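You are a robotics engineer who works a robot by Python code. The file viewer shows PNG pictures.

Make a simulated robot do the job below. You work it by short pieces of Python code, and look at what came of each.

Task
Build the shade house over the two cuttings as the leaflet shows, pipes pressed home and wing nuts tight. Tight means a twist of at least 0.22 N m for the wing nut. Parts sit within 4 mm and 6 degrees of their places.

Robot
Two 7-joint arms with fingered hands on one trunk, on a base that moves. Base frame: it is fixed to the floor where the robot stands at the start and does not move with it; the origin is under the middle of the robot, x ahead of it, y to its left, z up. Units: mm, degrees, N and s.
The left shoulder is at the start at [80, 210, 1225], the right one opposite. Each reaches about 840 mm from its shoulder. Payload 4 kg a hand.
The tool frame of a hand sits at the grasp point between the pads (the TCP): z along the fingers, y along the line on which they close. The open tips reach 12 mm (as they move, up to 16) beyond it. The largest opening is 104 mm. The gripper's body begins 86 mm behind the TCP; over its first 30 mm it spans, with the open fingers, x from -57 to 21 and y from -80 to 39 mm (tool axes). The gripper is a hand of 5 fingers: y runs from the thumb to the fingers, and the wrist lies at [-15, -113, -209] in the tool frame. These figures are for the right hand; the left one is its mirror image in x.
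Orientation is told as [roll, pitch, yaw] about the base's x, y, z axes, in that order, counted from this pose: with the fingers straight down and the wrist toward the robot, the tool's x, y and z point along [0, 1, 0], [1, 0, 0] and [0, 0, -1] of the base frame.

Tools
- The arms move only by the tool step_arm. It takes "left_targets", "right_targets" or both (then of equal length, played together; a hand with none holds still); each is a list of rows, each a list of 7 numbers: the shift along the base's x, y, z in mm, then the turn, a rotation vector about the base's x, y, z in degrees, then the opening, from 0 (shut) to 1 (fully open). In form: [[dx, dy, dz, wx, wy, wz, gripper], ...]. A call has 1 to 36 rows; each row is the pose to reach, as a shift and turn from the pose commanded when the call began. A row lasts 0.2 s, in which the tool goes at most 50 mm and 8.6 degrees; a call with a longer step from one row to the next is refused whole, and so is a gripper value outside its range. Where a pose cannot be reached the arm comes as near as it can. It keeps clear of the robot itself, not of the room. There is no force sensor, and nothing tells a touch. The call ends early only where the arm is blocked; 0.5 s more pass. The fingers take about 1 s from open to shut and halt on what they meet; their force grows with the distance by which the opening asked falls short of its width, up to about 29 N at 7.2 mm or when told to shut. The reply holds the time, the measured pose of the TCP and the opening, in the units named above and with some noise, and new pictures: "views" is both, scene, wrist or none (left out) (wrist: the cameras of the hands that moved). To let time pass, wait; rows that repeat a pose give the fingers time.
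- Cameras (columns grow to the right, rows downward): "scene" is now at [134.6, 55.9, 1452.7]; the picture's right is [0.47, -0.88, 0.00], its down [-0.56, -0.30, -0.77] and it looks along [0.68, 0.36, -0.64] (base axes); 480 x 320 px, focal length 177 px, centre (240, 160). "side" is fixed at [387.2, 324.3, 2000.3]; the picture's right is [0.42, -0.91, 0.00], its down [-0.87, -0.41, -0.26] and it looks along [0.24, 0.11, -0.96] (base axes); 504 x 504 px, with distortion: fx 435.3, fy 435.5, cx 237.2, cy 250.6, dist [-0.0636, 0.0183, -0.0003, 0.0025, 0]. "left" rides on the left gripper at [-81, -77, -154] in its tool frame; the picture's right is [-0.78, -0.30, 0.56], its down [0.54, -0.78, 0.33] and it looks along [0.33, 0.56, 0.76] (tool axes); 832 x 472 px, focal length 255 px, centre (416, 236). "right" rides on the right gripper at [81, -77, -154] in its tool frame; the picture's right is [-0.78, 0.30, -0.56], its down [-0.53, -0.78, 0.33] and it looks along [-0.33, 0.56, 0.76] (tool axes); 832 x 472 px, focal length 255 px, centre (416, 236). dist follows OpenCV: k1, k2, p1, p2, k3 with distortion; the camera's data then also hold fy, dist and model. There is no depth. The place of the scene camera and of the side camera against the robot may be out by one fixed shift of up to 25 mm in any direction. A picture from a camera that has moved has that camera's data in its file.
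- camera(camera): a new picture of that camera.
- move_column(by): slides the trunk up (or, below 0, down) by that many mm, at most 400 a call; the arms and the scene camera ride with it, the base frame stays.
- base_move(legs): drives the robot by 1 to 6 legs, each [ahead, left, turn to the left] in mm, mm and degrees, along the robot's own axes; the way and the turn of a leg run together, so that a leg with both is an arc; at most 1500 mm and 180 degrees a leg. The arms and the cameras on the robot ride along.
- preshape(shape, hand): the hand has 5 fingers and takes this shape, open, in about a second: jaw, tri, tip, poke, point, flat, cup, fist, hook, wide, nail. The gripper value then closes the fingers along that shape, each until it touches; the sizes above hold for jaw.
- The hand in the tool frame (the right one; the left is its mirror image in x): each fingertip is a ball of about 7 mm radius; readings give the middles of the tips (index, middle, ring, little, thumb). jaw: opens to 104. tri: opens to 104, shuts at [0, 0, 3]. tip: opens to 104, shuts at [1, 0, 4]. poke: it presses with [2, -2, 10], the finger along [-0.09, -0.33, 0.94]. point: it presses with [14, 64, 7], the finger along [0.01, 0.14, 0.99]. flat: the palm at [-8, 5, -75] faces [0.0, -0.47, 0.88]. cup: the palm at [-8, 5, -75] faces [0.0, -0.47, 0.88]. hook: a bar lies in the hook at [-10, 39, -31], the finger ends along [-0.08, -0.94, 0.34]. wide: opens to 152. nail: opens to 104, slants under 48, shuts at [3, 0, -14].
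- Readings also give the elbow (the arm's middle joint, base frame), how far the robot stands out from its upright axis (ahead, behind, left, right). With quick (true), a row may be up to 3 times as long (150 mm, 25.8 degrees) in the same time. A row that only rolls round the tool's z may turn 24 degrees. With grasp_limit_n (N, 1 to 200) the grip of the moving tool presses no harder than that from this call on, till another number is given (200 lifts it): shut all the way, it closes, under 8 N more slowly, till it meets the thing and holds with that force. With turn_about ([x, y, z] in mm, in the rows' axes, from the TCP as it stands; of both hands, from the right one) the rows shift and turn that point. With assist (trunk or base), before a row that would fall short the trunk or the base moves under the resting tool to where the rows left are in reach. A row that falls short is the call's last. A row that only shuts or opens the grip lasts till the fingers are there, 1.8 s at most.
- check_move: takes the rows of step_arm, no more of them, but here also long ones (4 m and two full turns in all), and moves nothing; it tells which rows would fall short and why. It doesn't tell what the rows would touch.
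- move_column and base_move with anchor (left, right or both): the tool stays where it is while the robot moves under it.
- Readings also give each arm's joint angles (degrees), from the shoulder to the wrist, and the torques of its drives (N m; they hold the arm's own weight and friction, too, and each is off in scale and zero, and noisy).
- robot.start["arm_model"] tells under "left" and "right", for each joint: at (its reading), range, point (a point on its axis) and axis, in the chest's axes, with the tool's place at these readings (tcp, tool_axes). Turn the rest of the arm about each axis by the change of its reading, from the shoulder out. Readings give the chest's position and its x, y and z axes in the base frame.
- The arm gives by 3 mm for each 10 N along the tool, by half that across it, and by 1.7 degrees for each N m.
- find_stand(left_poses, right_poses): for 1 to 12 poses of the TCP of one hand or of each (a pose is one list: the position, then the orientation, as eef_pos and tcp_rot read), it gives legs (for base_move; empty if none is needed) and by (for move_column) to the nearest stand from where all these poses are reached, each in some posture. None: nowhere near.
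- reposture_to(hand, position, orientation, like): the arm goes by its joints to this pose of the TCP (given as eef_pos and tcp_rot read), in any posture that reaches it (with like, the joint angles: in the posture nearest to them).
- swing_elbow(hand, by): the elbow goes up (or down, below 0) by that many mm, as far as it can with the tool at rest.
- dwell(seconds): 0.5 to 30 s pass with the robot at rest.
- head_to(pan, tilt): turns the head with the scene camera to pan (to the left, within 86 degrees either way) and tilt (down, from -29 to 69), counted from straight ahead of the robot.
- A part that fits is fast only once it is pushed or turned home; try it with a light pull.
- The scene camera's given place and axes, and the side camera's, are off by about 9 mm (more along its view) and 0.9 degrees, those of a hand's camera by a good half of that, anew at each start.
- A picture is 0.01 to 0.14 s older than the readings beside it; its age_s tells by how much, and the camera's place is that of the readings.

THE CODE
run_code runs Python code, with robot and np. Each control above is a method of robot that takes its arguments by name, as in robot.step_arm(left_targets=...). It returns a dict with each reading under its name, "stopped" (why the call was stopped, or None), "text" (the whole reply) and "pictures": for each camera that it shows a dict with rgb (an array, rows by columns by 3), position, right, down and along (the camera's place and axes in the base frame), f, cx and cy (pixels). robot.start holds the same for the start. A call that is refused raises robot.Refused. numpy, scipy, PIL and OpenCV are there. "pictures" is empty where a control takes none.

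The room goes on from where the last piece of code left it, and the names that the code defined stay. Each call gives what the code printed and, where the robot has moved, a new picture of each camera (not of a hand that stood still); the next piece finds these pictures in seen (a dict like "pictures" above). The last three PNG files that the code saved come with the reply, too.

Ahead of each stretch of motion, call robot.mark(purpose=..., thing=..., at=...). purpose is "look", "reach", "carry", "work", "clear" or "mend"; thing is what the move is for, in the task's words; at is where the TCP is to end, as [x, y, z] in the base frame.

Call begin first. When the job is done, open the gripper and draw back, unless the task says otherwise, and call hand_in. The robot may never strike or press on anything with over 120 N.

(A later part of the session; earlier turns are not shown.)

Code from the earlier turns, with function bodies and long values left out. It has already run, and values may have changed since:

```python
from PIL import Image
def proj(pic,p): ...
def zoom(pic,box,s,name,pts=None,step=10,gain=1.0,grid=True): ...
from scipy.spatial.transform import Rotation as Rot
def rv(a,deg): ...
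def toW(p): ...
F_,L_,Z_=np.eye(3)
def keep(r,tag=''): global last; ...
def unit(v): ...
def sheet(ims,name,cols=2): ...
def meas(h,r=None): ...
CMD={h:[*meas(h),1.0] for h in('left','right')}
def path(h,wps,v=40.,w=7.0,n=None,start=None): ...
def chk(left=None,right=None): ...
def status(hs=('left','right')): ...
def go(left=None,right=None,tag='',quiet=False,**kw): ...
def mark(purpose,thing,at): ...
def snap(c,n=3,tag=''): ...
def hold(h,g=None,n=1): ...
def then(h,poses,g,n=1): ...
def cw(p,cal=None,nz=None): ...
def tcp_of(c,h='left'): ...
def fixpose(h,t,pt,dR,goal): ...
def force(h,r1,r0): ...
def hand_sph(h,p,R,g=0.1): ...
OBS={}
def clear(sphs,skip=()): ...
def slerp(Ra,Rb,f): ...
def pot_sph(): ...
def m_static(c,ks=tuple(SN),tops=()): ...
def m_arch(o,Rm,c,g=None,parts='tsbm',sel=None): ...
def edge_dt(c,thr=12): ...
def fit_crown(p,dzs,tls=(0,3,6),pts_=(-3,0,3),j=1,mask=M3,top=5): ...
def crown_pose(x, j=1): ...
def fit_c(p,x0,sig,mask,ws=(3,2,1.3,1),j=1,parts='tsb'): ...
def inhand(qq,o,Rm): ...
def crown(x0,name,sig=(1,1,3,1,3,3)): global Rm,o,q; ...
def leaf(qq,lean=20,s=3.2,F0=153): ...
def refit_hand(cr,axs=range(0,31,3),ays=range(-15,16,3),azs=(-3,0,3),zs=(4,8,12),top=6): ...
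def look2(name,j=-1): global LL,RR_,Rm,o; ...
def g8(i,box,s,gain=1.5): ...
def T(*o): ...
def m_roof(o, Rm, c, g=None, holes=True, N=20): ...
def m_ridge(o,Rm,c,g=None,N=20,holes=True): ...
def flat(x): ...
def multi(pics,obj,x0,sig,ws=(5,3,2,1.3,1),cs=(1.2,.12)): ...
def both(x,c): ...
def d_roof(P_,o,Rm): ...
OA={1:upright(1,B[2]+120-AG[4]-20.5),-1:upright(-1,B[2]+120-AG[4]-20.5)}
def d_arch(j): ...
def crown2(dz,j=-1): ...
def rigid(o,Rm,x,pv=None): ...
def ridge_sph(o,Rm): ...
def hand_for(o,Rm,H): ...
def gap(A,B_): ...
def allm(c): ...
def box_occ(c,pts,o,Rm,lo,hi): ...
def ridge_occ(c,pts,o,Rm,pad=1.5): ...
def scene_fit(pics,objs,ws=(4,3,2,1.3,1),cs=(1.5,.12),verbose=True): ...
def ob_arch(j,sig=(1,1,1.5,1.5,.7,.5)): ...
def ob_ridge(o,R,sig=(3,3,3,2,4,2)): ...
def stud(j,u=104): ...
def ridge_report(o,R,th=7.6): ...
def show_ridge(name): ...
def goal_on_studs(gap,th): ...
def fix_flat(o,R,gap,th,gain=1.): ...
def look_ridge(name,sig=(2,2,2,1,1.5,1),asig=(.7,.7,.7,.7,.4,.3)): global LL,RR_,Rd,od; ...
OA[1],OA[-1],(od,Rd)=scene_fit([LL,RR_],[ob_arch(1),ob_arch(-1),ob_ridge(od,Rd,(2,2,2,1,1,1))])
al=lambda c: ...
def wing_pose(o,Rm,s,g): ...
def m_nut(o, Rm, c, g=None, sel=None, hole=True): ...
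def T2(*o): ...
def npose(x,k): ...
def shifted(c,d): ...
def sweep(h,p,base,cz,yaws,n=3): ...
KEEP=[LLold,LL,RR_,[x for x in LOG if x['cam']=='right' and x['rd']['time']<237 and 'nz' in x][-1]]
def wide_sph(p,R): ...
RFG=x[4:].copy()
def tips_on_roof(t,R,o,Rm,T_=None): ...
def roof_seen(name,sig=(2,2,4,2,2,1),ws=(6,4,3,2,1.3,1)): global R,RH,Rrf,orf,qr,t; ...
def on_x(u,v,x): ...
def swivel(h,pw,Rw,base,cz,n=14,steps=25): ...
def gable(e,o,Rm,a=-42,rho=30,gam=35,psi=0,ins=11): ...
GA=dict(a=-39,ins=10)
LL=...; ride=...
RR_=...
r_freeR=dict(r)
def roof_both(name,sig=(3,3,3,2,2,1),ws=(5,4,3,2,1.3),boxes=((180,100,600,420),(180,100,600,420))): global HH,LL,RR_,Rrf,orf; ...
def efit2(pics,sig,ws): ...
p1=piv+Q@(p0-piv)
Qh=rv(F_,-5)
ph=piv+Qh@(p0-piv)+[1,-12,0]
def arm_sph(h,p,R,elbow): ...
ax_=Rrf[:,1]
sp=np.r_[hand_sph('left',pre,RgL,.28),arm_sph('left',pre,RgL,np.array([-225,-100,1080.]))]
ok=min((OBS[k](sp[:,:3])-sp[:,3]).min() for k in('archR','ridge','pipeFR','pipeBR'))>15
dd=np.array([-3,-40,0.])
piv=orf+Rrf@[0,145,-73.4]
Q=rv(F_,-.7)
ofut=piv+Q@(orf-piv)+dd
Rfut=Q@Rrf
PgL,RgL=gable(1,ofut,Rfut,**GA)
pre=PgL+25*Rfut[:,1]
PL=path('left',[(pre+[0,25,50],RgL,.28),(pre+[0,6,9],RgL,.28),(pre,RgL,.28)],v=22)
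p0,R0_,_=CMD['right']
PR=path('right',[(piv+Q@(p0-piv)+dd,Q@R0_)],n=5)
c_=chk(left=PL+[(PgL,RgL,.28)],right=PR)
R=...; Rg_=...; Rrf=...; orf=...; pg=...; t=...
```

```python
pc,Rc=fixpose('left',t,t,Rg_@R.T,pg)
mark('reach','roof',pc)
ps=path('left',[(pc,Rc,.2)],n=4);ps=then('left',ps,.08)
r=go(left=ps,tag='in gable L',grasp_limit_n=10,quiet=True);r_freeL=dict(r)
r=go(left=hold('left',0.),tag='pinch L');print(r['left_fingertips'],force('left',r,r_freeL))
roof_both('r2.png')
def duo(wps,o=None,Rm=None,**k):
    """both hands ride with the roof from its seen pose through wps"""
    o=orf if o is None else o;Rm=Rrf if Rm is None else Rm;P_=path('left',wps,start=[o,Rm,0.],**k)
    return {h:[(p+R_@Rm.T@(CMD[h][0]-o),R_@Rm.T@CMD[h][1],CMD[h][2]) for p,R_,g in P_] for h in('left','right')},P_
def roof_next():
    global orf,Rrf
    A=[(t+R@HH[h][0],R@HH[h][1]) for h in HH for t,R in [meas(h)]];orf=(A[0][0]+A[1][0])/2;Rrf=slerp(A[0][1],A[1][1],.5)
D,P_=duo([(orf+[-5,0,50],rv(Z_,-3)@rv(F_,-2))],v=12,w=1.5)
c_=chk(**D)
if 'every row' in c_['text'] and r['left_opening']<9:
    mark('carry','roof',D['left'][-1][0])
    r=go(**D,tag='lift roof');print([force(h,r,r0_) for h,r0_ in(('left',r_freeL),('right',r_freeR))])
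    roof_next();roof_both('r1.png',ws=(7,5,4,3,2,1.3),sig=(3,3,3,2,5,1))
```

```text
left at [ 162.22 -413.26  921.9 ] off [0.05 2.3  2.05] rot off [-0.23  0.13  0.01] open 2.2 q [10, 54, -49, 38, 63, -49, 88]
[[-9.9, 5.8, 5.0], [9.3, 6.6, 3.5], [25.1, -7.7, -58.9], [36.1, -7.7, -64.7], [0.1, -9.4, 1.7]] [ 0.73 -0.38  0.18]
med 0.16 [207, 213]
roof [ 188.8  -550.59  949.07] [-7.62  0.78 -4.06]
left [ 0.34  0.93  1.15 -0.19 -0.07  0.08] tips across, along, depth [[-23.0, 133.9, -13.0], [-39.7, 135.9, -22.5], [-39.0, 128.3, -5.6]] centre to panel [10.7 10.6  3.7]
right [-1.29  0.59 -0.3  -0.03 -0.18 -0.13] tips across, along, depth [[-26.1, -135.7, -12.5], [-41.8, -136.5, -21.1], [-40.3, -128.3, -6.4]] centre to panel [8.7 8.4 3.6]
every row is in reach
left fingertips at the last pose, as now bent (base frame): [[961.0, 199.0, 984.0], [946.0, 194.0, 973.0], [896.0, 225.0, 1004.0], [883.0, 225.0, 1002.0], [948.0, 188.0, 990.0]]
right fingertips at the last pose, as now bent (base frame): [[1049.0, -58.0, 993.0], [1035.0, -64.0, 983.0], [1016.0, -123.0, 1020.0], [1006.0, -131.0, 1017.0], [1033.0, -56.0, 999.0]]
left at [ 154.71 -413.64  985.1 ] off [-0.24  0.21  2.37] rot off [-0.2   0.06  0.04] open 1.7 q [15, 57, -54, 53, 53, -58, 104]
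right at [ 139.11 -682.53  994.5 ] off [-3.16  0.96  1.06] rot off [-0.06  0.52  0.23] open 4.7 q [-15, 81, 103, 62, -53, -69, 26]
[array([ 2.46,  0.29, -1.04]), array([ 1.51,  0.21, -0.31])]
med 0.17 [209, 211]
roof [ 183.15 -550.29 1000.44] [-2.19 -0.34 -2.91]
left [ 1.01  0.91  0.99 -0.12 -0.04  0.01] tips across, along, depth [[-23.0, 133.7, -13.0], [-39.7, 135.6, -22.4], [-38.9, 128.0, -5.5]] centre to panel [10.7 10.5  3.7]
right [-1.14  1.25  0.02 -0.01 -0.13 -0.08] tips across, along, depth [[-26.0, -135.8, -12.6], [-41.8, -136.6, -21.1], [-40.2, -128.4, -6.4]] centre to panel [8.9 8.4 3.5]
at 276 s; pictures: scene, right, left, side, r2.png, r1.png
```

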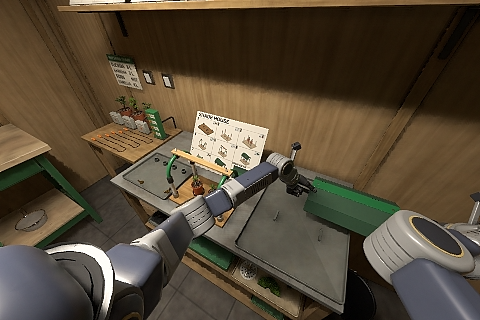

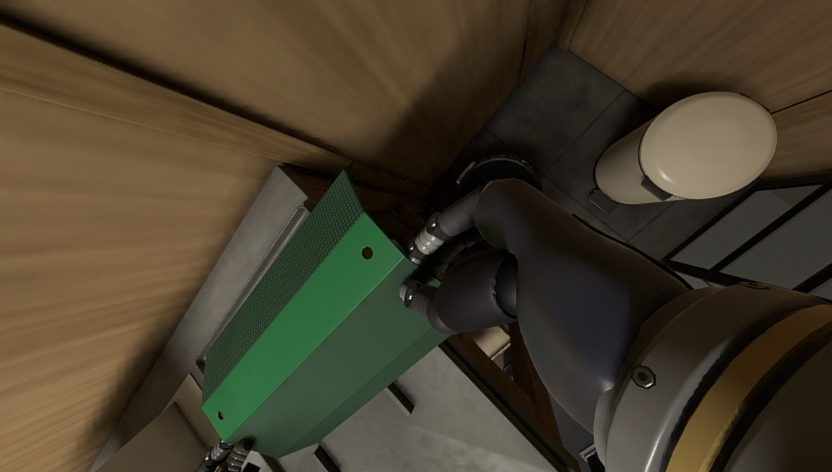

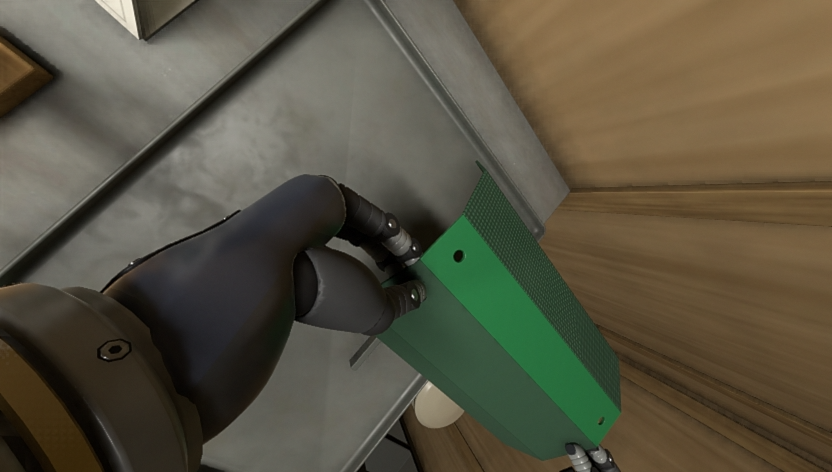

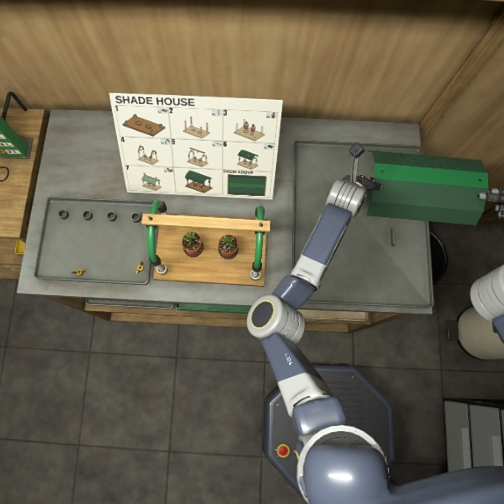

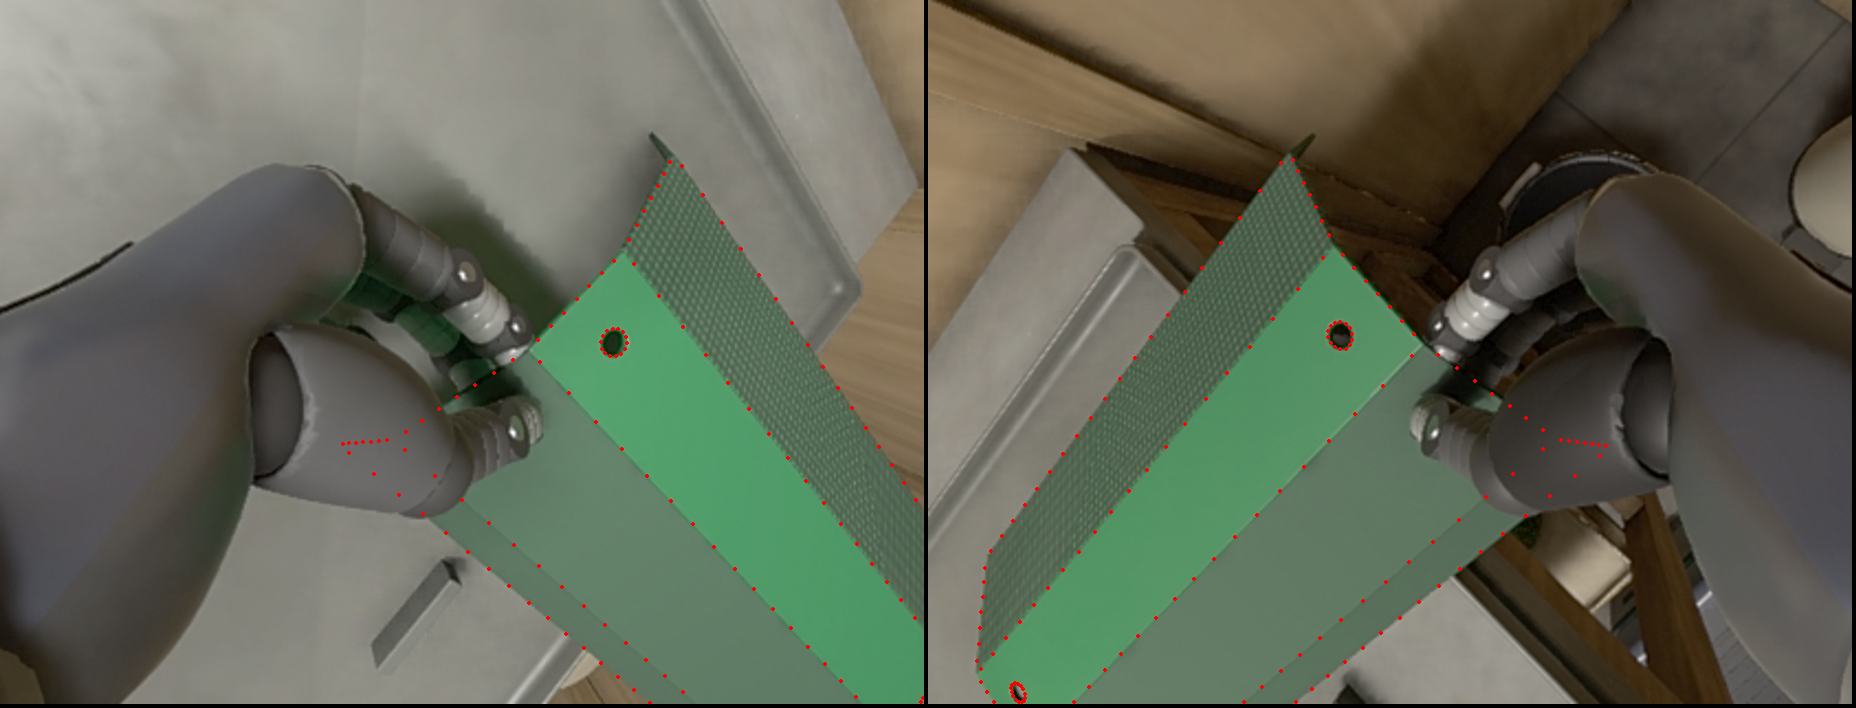

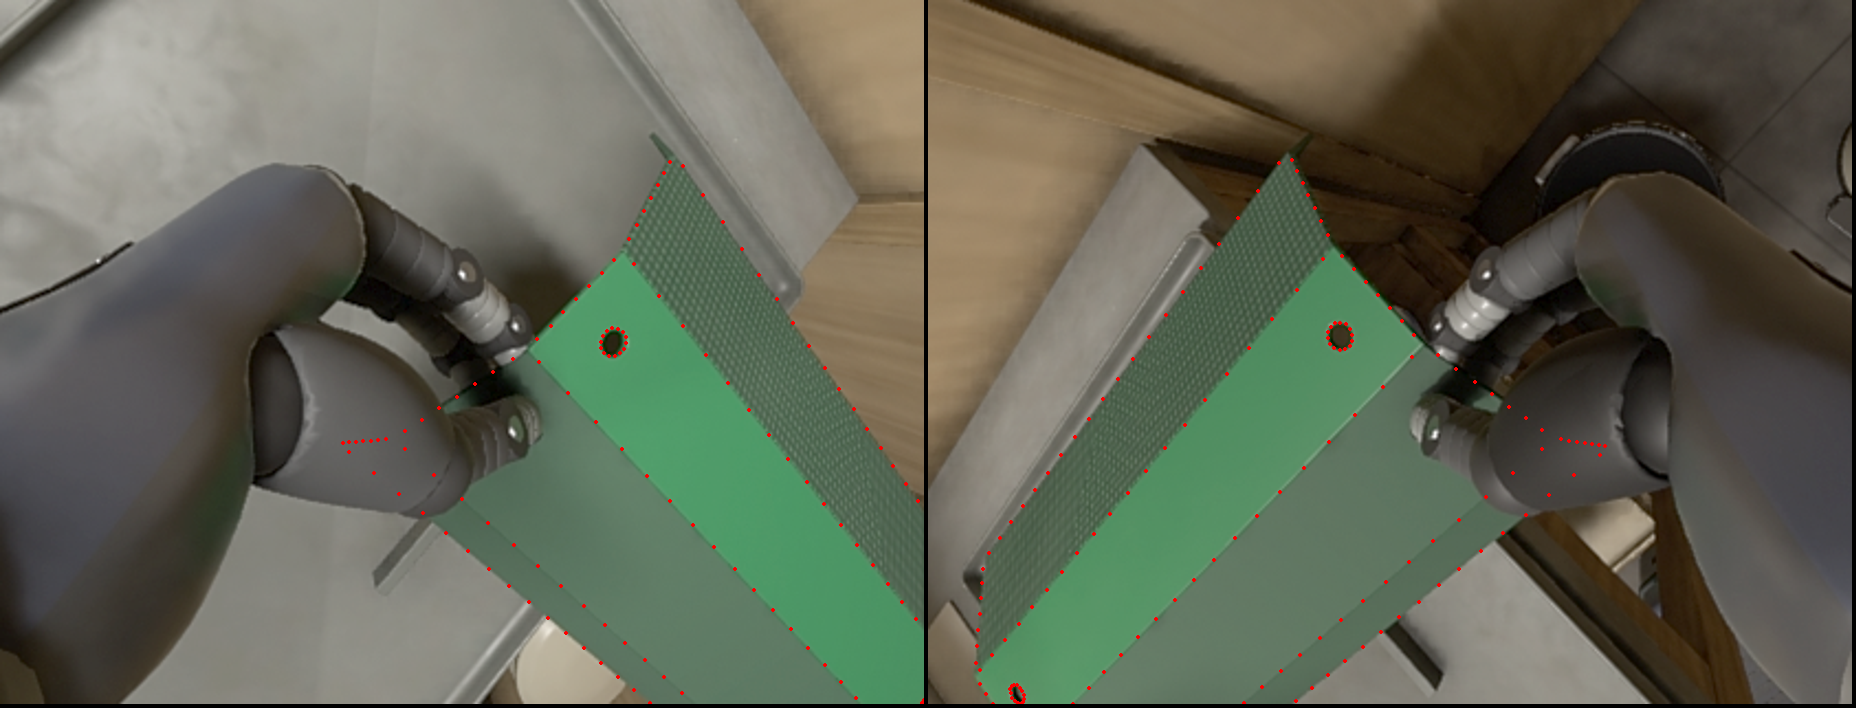

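```python
def roof_sph(o,Rm):
    pr=np.array([[0,0],[22,0],[48,-15],[73.6,-29.7],[85,-52],[97,-73.4]]);return np.array([np.r_[o+Rm@[s*a,l,d],2] for a,d in pr for s in(1,-1) for l in np.linspace(-145,145,25)])
Rfin=goal_on_studs(0,0)[1];print(goal_on_studs(-15.5,1.5)[0],np.degrees(Rot.from_matrix(Rfin).as_rotvec()))
D,P_=duo([([150,-535,1085],slerp(Rrf,Rfin,.6)),([60,-430,1160],Rfin),([-12,-295,1165],Rfin)],v=26,w=3)
print(len(P_));clear([hand_sph('left',*x) for x in D['left']],skip=('roof',));clear([roof_sph(p,R_) for p,R_,g in P_],skip=('roof',))
print('ride');dl=np.array([5,300,0.])
for h in D: clear([hand_sph(h,D[h][-1][0]+dl*s,*D[h][-1][1:]) for s in np.linspace(0,1,30)],skip=('roof',))
clear([roof_sph(P_[-1][0]+dl*s,Rfin) for s in np.linspace(0,1,30)],skip=('roof',))
ext={h:D[h]+[(D[h][-1][0]+[0,5,-d],)+tuple(D[h][-1][1:]) for d in(20,40,60,78)] for h in D};c_=chk(**ext)
```

```text
[  -5.27    8.59 1090.18] [-0.    0.   -0.56]
17
{'archR': (28, 14, 3), 'ridge': (37, 13, 3)}
{'archR': (59, 16, 274)}
ride
{'archL': (35, 25, 2), 'archR': (36, 1, 2), 'ridge': (41, 22, 3)}
{'archR': (43, 29, 0), 'ridge': (50, 29, 0)}
{'archR': (51, 4, 273), 'archL': (53, 29, 273)}
every row is in reach
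left fingertips at the last pose, as now bent (base frame): [[676.0, 363.0, 1076.0], [661.0, 358.0, 1065.0], [607.0, 393.0, 1100.0], [595.0, 392.0, 1097.0], [664.0, 351.0, 1082.0]]
right fingertips at the last pose, as now bent (base frame): [[775.0, 111.0, 1074.0], [761.0, 104.0, 1065.0], [745.0, 44.0, 1100.0], [736.0, 35.0, 1097.0], [759.0, 112.0, 1081.0]]
at 276 s; pictures: scene, side
```

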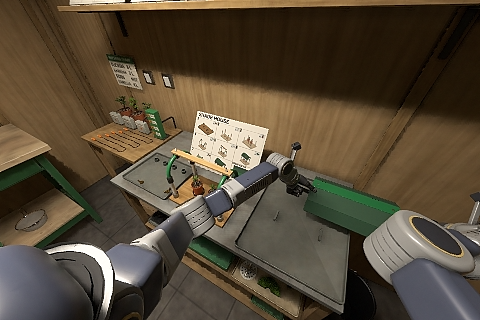

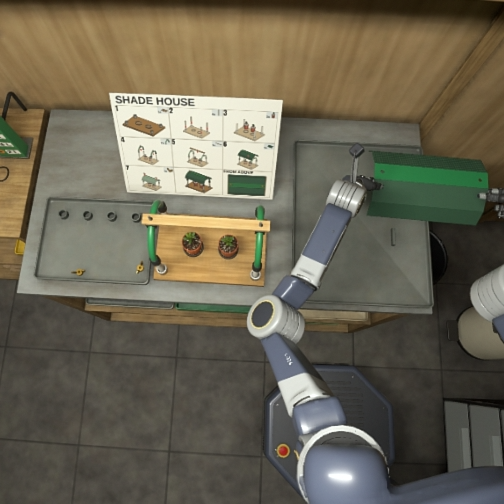

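```python
mark('carry','roof',D['left'][-1][0])
r=go(**D,tag='roof up');print(toW(r['left_elbow']),toW(r['right_elbow']))
roof_next();roof_both('r2.png',ws=(7,5,4,3,2,1.3),sig=(3,3,3,2,4,1))
```

```text
left at [ -46.49 -158.41 1155.7 ] off [-0.61  0.86  3.02] rot off [-0.26  0.1  -0.15] open 1.7 q [63, 55, -43, 101, 69, -103, 97]
right at [ -50.6  -428.01 1154.3 ] off [-3.16  1.4   1.21] rot off [-0.03  0.64  0.3 ] open 4.6 q [-77, 90, 82, 112, -61, -84, 50]
[-365.42  -14.74 1116.7 ] [-406.27 -355.74 1294.7 ]
med 0.16 [209, 212]
roof [ -12.21 -294.86 1164.74] [ 0.26  0.9  -0.5 ]
left [ 0.94  0.99  0.82 -0.11 -0.1   0.01] tips across, along, depth [[-23.1, 133.9, -12.7], [-39.0, 136.0, -22.3], [-38.3, 128.6, -6.7]] centre to panel [10.4 10.8  2.4]
right [-1.24  1.26  0.02  0.04 -0.12 -0.09] tips across, along, depth [[-26.4, -135.2, -13.0], [-41.5, -137.0, -20.8], [-40.1, -128.7, -6.2]] centre to panel [9.  8.3 3.7]
at 280 s; pictures: scene, right, left, side, r2.png
```

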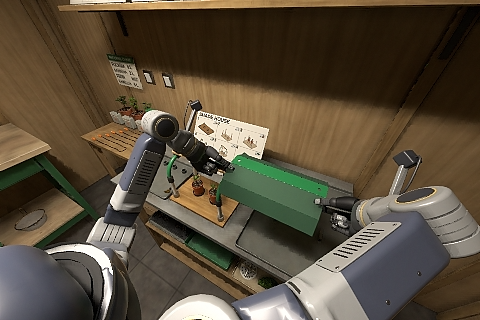

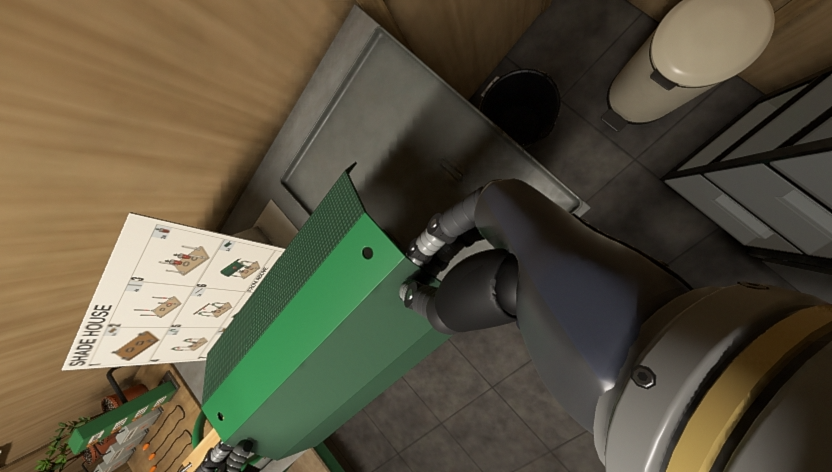

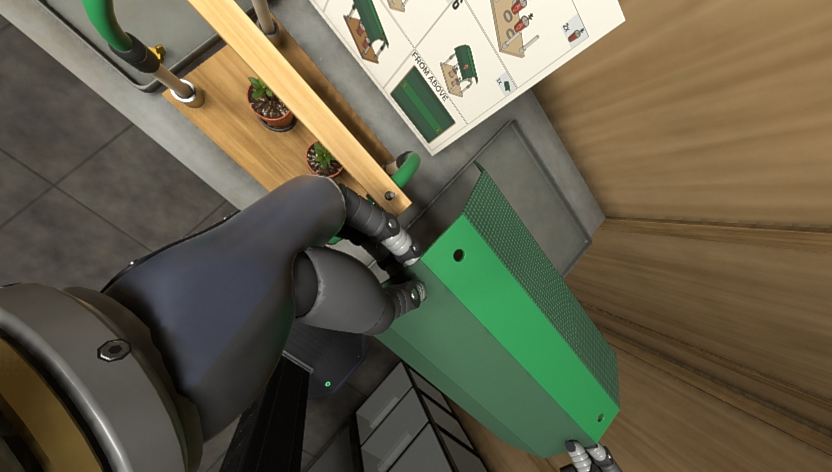

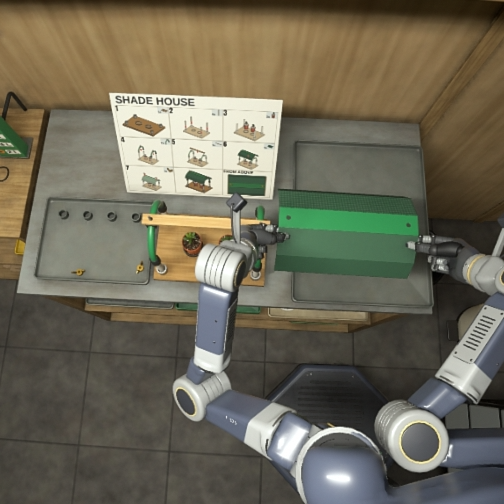

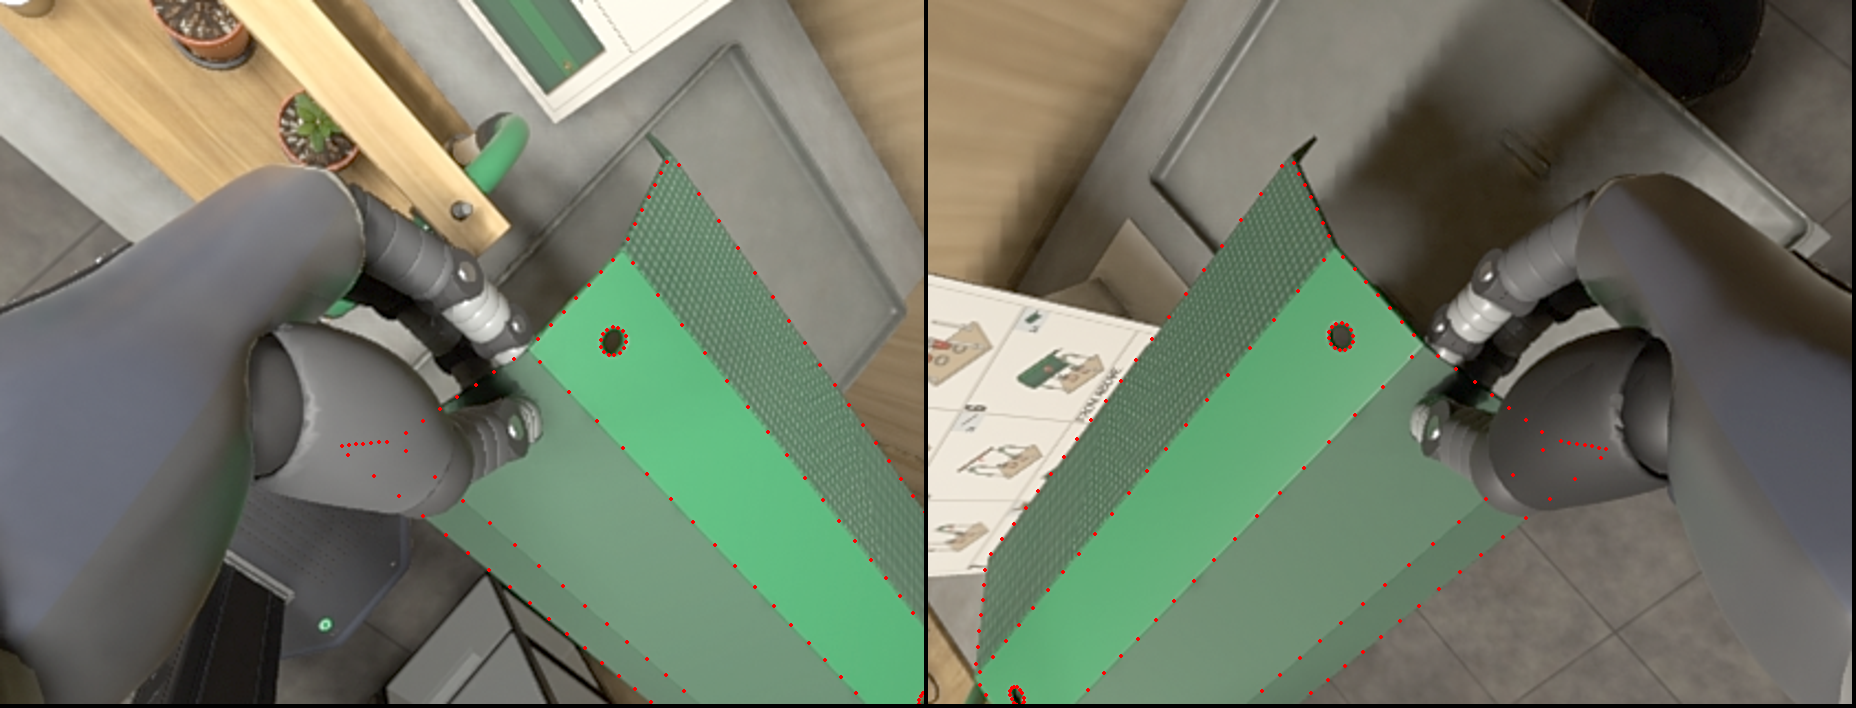

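```python
KEEP.append(LL);rb=dict(last)
mark('carry','roof',CMD['left'][0]+[7,303,0])
r=keep(robot.base_move(legs=[[11,302,0]]),'base back');print(r['stopped'],r['robot x, y, heading'],toW(r['chest position']));ride(rb,r);status()
roof_next();roof_both('r2.png',ws=(7,5,4,3,2,1.3),sig=(3,3,3,2,4,1))
def all_m(c): return np.r_[m_roof(orf,Rrf,c)[0],m_ridge(od,Rd,c)[0],m_arch(*OA[1],c)[0],m_arch(*OA[-1],c)[0],m_static(c)[0]]
sheet([zoom(c,(0,0,832,472),1.9,None,pts=proj(c,all_m(c)),grid=False,gain=1.3) for c in (cw(LL),cw(RR_))],'r1.png',cols=1)
```

```text
None [211.5, 186.7, 23.5] [-526.67 -138.3  1298.1 ]
left at [ -42.1   144.81 1155.1 ] off [ 4.56 -2.22  2.42] rot off [-0.38  0.27 -0.12] open 1.7 q [63, 55, -43, 102, 68, -103, 98]
right at [ -45.92 -123.3  1155.5 ] off [ 0.89 -0.17  2.41] rot off [-0.03  0.64  0.  ] open 4.6 q [-77, 90, 82, 112, -61, -84, 49]
med 0.17 [209, 211]
roof [  -7.37    9.19 1164.47] [ 0.09  1.01 -0.45]
left [ 0.47  0.95  0.77 -0.14 -0.12  0.03] tips across, along, depth [[-23.1, 134.2, -12.6], [-39.0, 136.2, -22.2], [-38.2, 128.7, -6.6]] centre to panel [10.3 10.8  2.4]
right [-1.32  0.77 -0.1   0.05 -0.15 -0.11] tips across, along, depth [[-26.4, -135.0, -13.0], [-41.4, -136.8, -20.9], [-40.1, -128.6, -6.3]] centre to panel [9.1 8.4 3.6]
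at 283 s; pictures: scene, right, left, side, r2.png, r1.png
```

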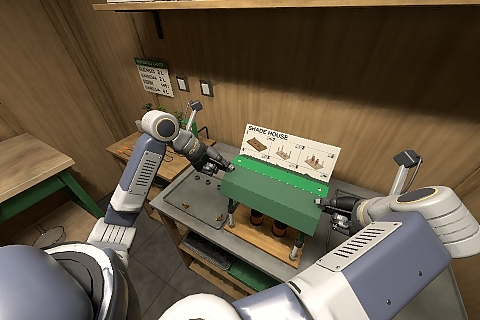

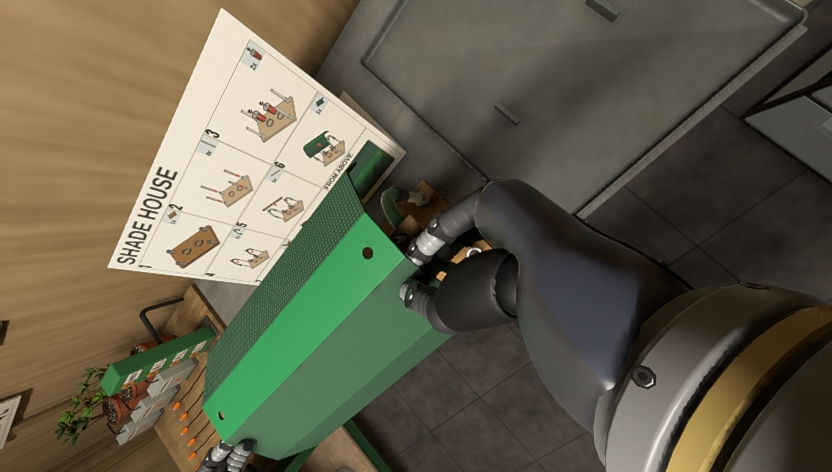

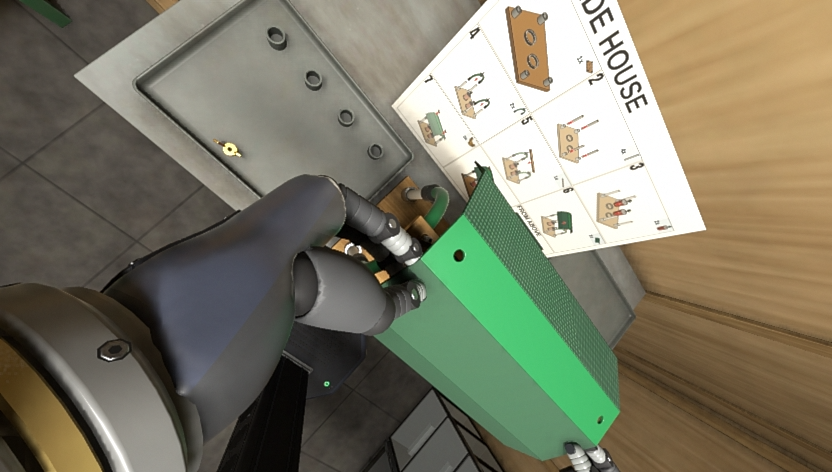

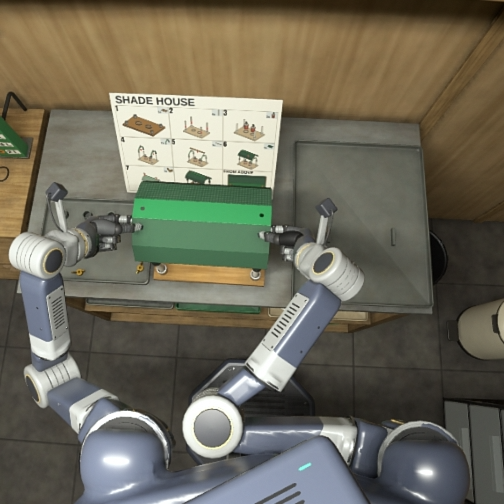

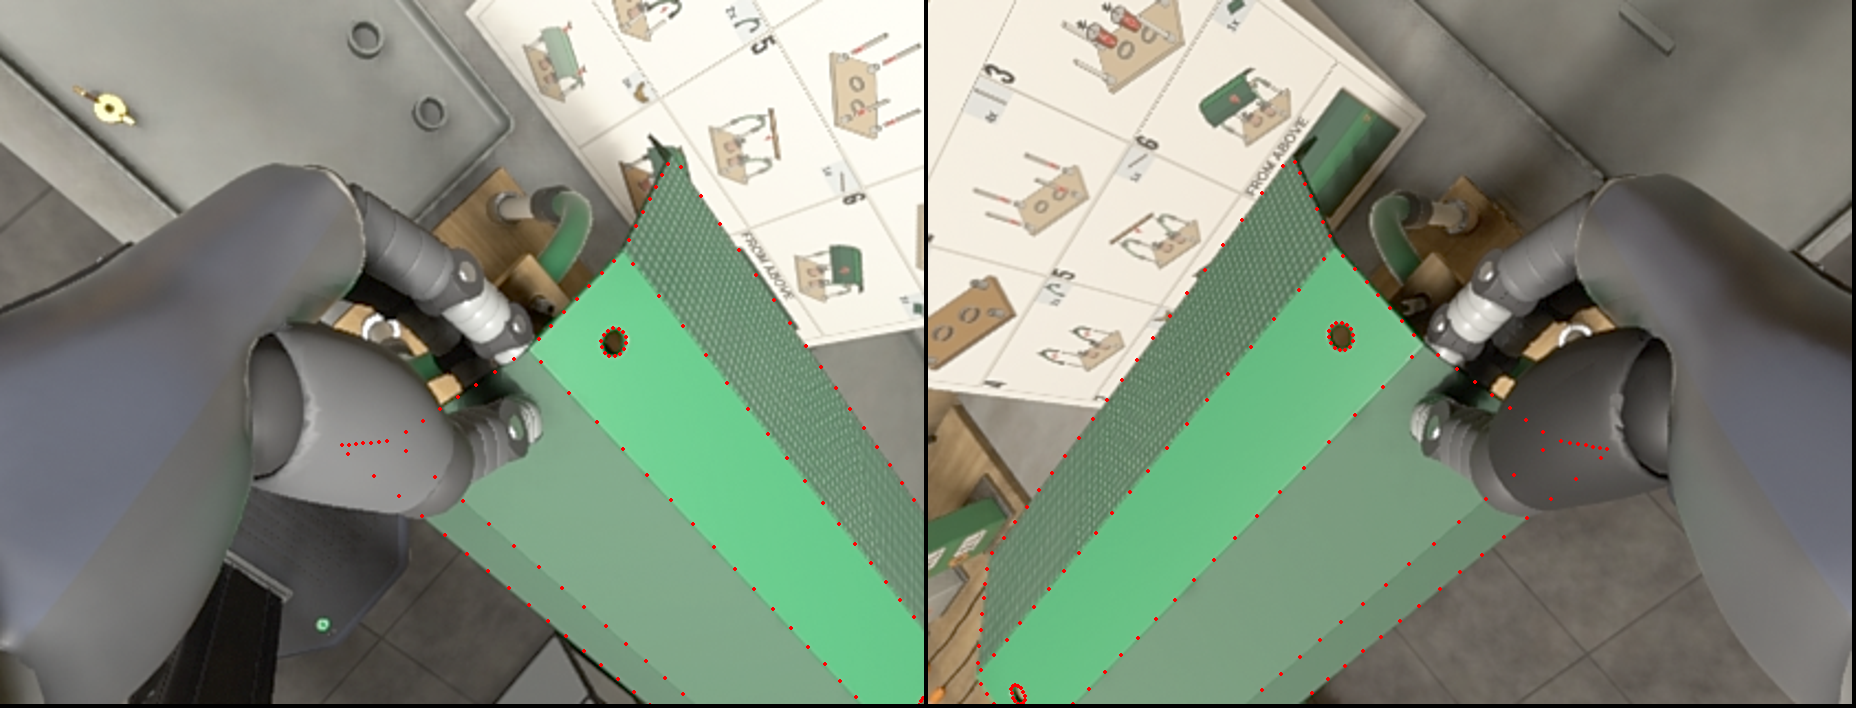

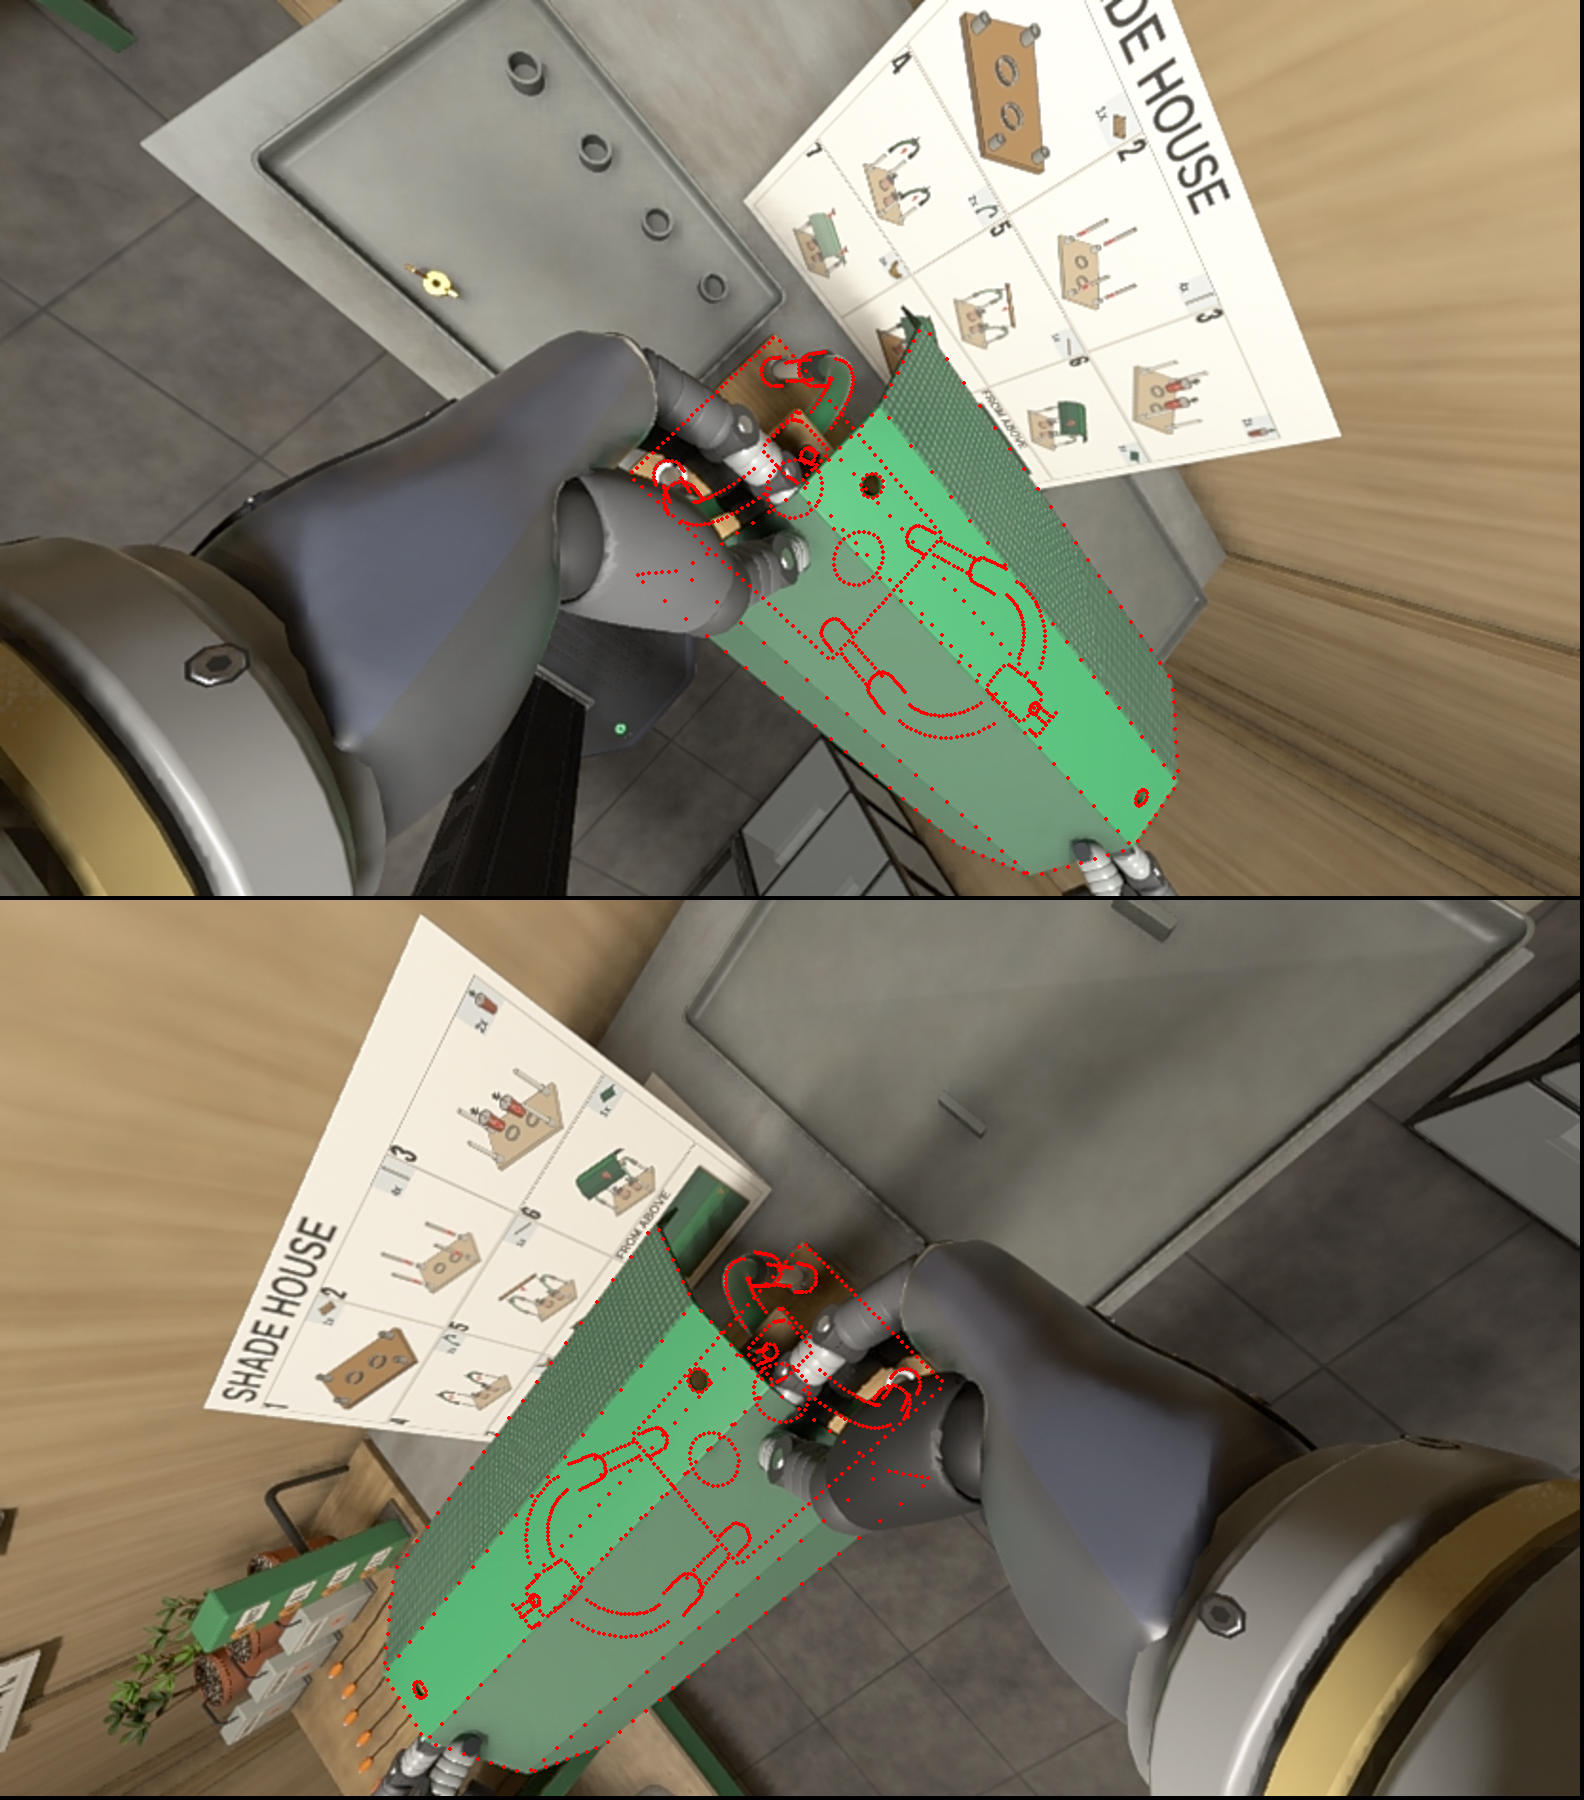

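```python
import inspect
def roof_occ(c,pts,o,Rm,pad=1.5):
    w0,w1,d1,w2,d2,hl=RFG[:6];pr=np.array([[-w2,-d2],[-w1,-d1],[-w0,0],[w0,0],[w1,-d1],[w2,-d2]]);out=np.zeros(len(pts),bool)
    for a,b in zip(pr[:-1],pr[1:]):
        m=(a+b)/2;t=unit(np.array([b[0]-a[0],0,b[1]-a[1]]));Rl=np.c_[t,[0,1,0],np.cross(t,[0,1,0])];ln=np.linalg.norm(b-a)/2
        out|=box_occ(c,pts,o+Rm@[m[0],0,m[1]],Rm@Rl,[-ln-pad,-hl-pad,-1.5-pad],[ln+pad,hl+pad,pad])
    return out
def ob_roof(o,R,sig=(3,3,3,2,2,1)): return dict(o=o,R=R,sig=np.array(sig,float),model=lambda o,R,c,sel:m_roof(o,R,c),occ=roof_occ)
LL=snap('left',4);RR_=snap('right',4);SS=snap('side',4);SC=snap('scene',4)
Image.fromarray(LL['rgb']).save('a1.png');Image.fromarray(RR_['rgb']).save('a2.png')
sheet([zoom(SS,(100,100,420,420),2.2,None,grid=False),zoom(SC,(80,40,400,320),2.2,None,grid=False)],'a3.png')
print(orf,od)
```

```text
[  -7.37    9.19 1164.47] [  -4.76    7.09 1088.61]
at 283 s; pictures: a1.png, a2.png, a3.png
```

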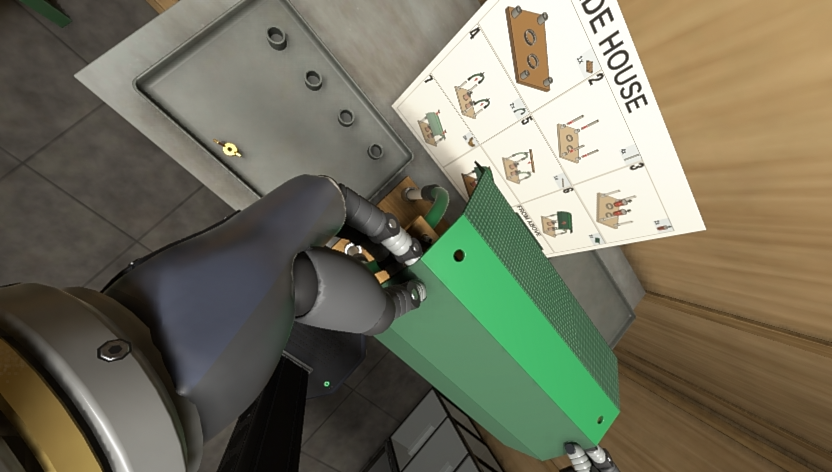

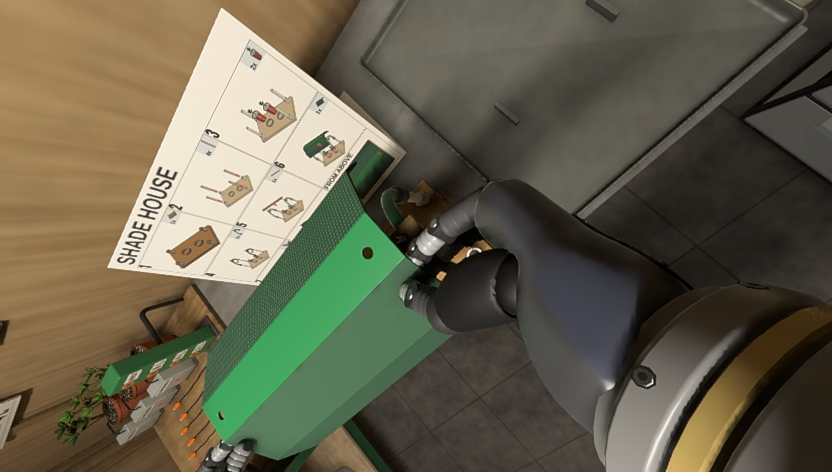

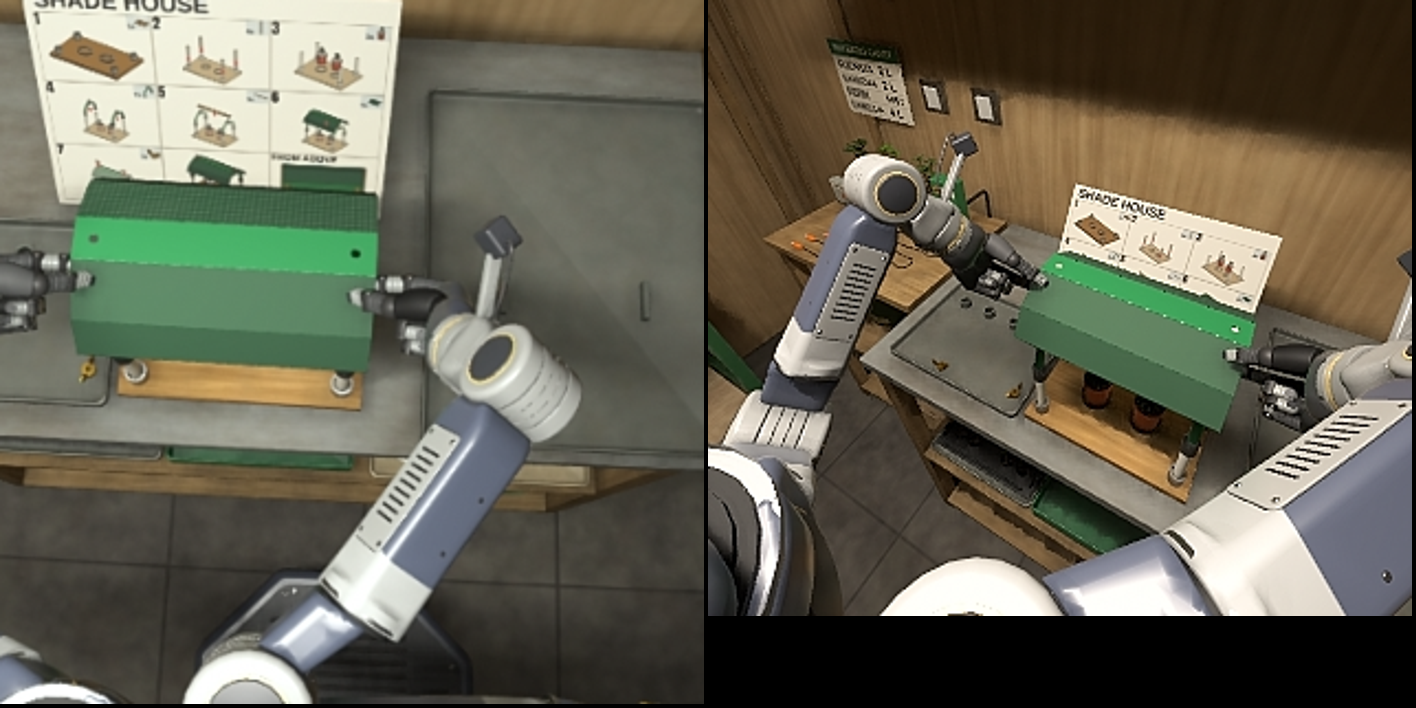

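```python
print([ (p['cam'],p.get('tag'),p['rd']['time'] if 'time' in p['rd'] else None) for p in KEEP])
for p in (LL,RR_,SS,SC): p.pop('nz',None)
res=scene_fit([LL,RR_,SS],[ob_arch(1,(.3,.3,.3,.3,.3,.2)),ob_arch(-1,(.3,.3,.3,.3,.3,.2)),ob_ridge(od,Rd,(.4,.4,.4,.3,.5,.3)),ob_roof(orf,Rrf)],ws=(3,2,1.3,1))
o2,R2=res[3];print(o2,np.degrees(Rot.from_matrix(R2).as_rotvec()))
def ov(p,o,Rm):
    c=cw(p);P_=[m_static(c)[0],m_arch(*OA[1],c)[0],m_arch(*OA[-1],c)[0],m_ridge(od,Rd,c)[0]]
    P_=np.concatenate(P_);P_=P_[~roof_occ(c,P_,o,Rm,0)]
    return c,np.r_[P_,m_roof(o,Rm,c)[0],[stud(1),stud(-1)]]
ims=[]
for p,b in((LL,(350,150,510,310)),(RR_,(320,150,480,310))):
    c,P_=ov(p,o2,R2);ims.append(zoom(c,b,5,None,pts=proj(c,P_),gain=1.7))
sheet(ims,'b1.png')
sheet([zoom(p,b,5,None,gain=1.9) for p,b in((LL,(350,150,510,310)),(RR_,(320,150,480,310)))],'b2.png')
```

```text
[('left', '', 235.7), ('left', '', 239.1), ('right', '', 239.1), ('right', '', 235.7), ('left', '', 280.0)]
med 0.20 [[0.3, -0.1, 0.0, -0.3, -0.1, -0.0], [0.1, 0.3, 0.1, 0.0, 0.2, 0.1], [-0.1, 0.8, 0.2, -0.3, 0.1, 0.2], [-1.2, -0.4, -0.3, 0.1, 0.0, -0.0]] [('left', [0.0, 1.7, 1.6, -0.2, -0.1, 0.1], [44, 70, 0, 13, 143]), ('right', [0.3, 1.2, 0.3, -0.0, -0.2, -0.1], [47, 0, 61, 19, 145]), ('side', [1.6, 0.7, -1.8, 0.0, -0.1, -0.0], [102, 10, 8, 0, 210])]
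[  -8.6     8.79 1164.2 ] [ 0.16  1.05 -0.48]
at 283 s; pictures: b1.png, b2.png
```

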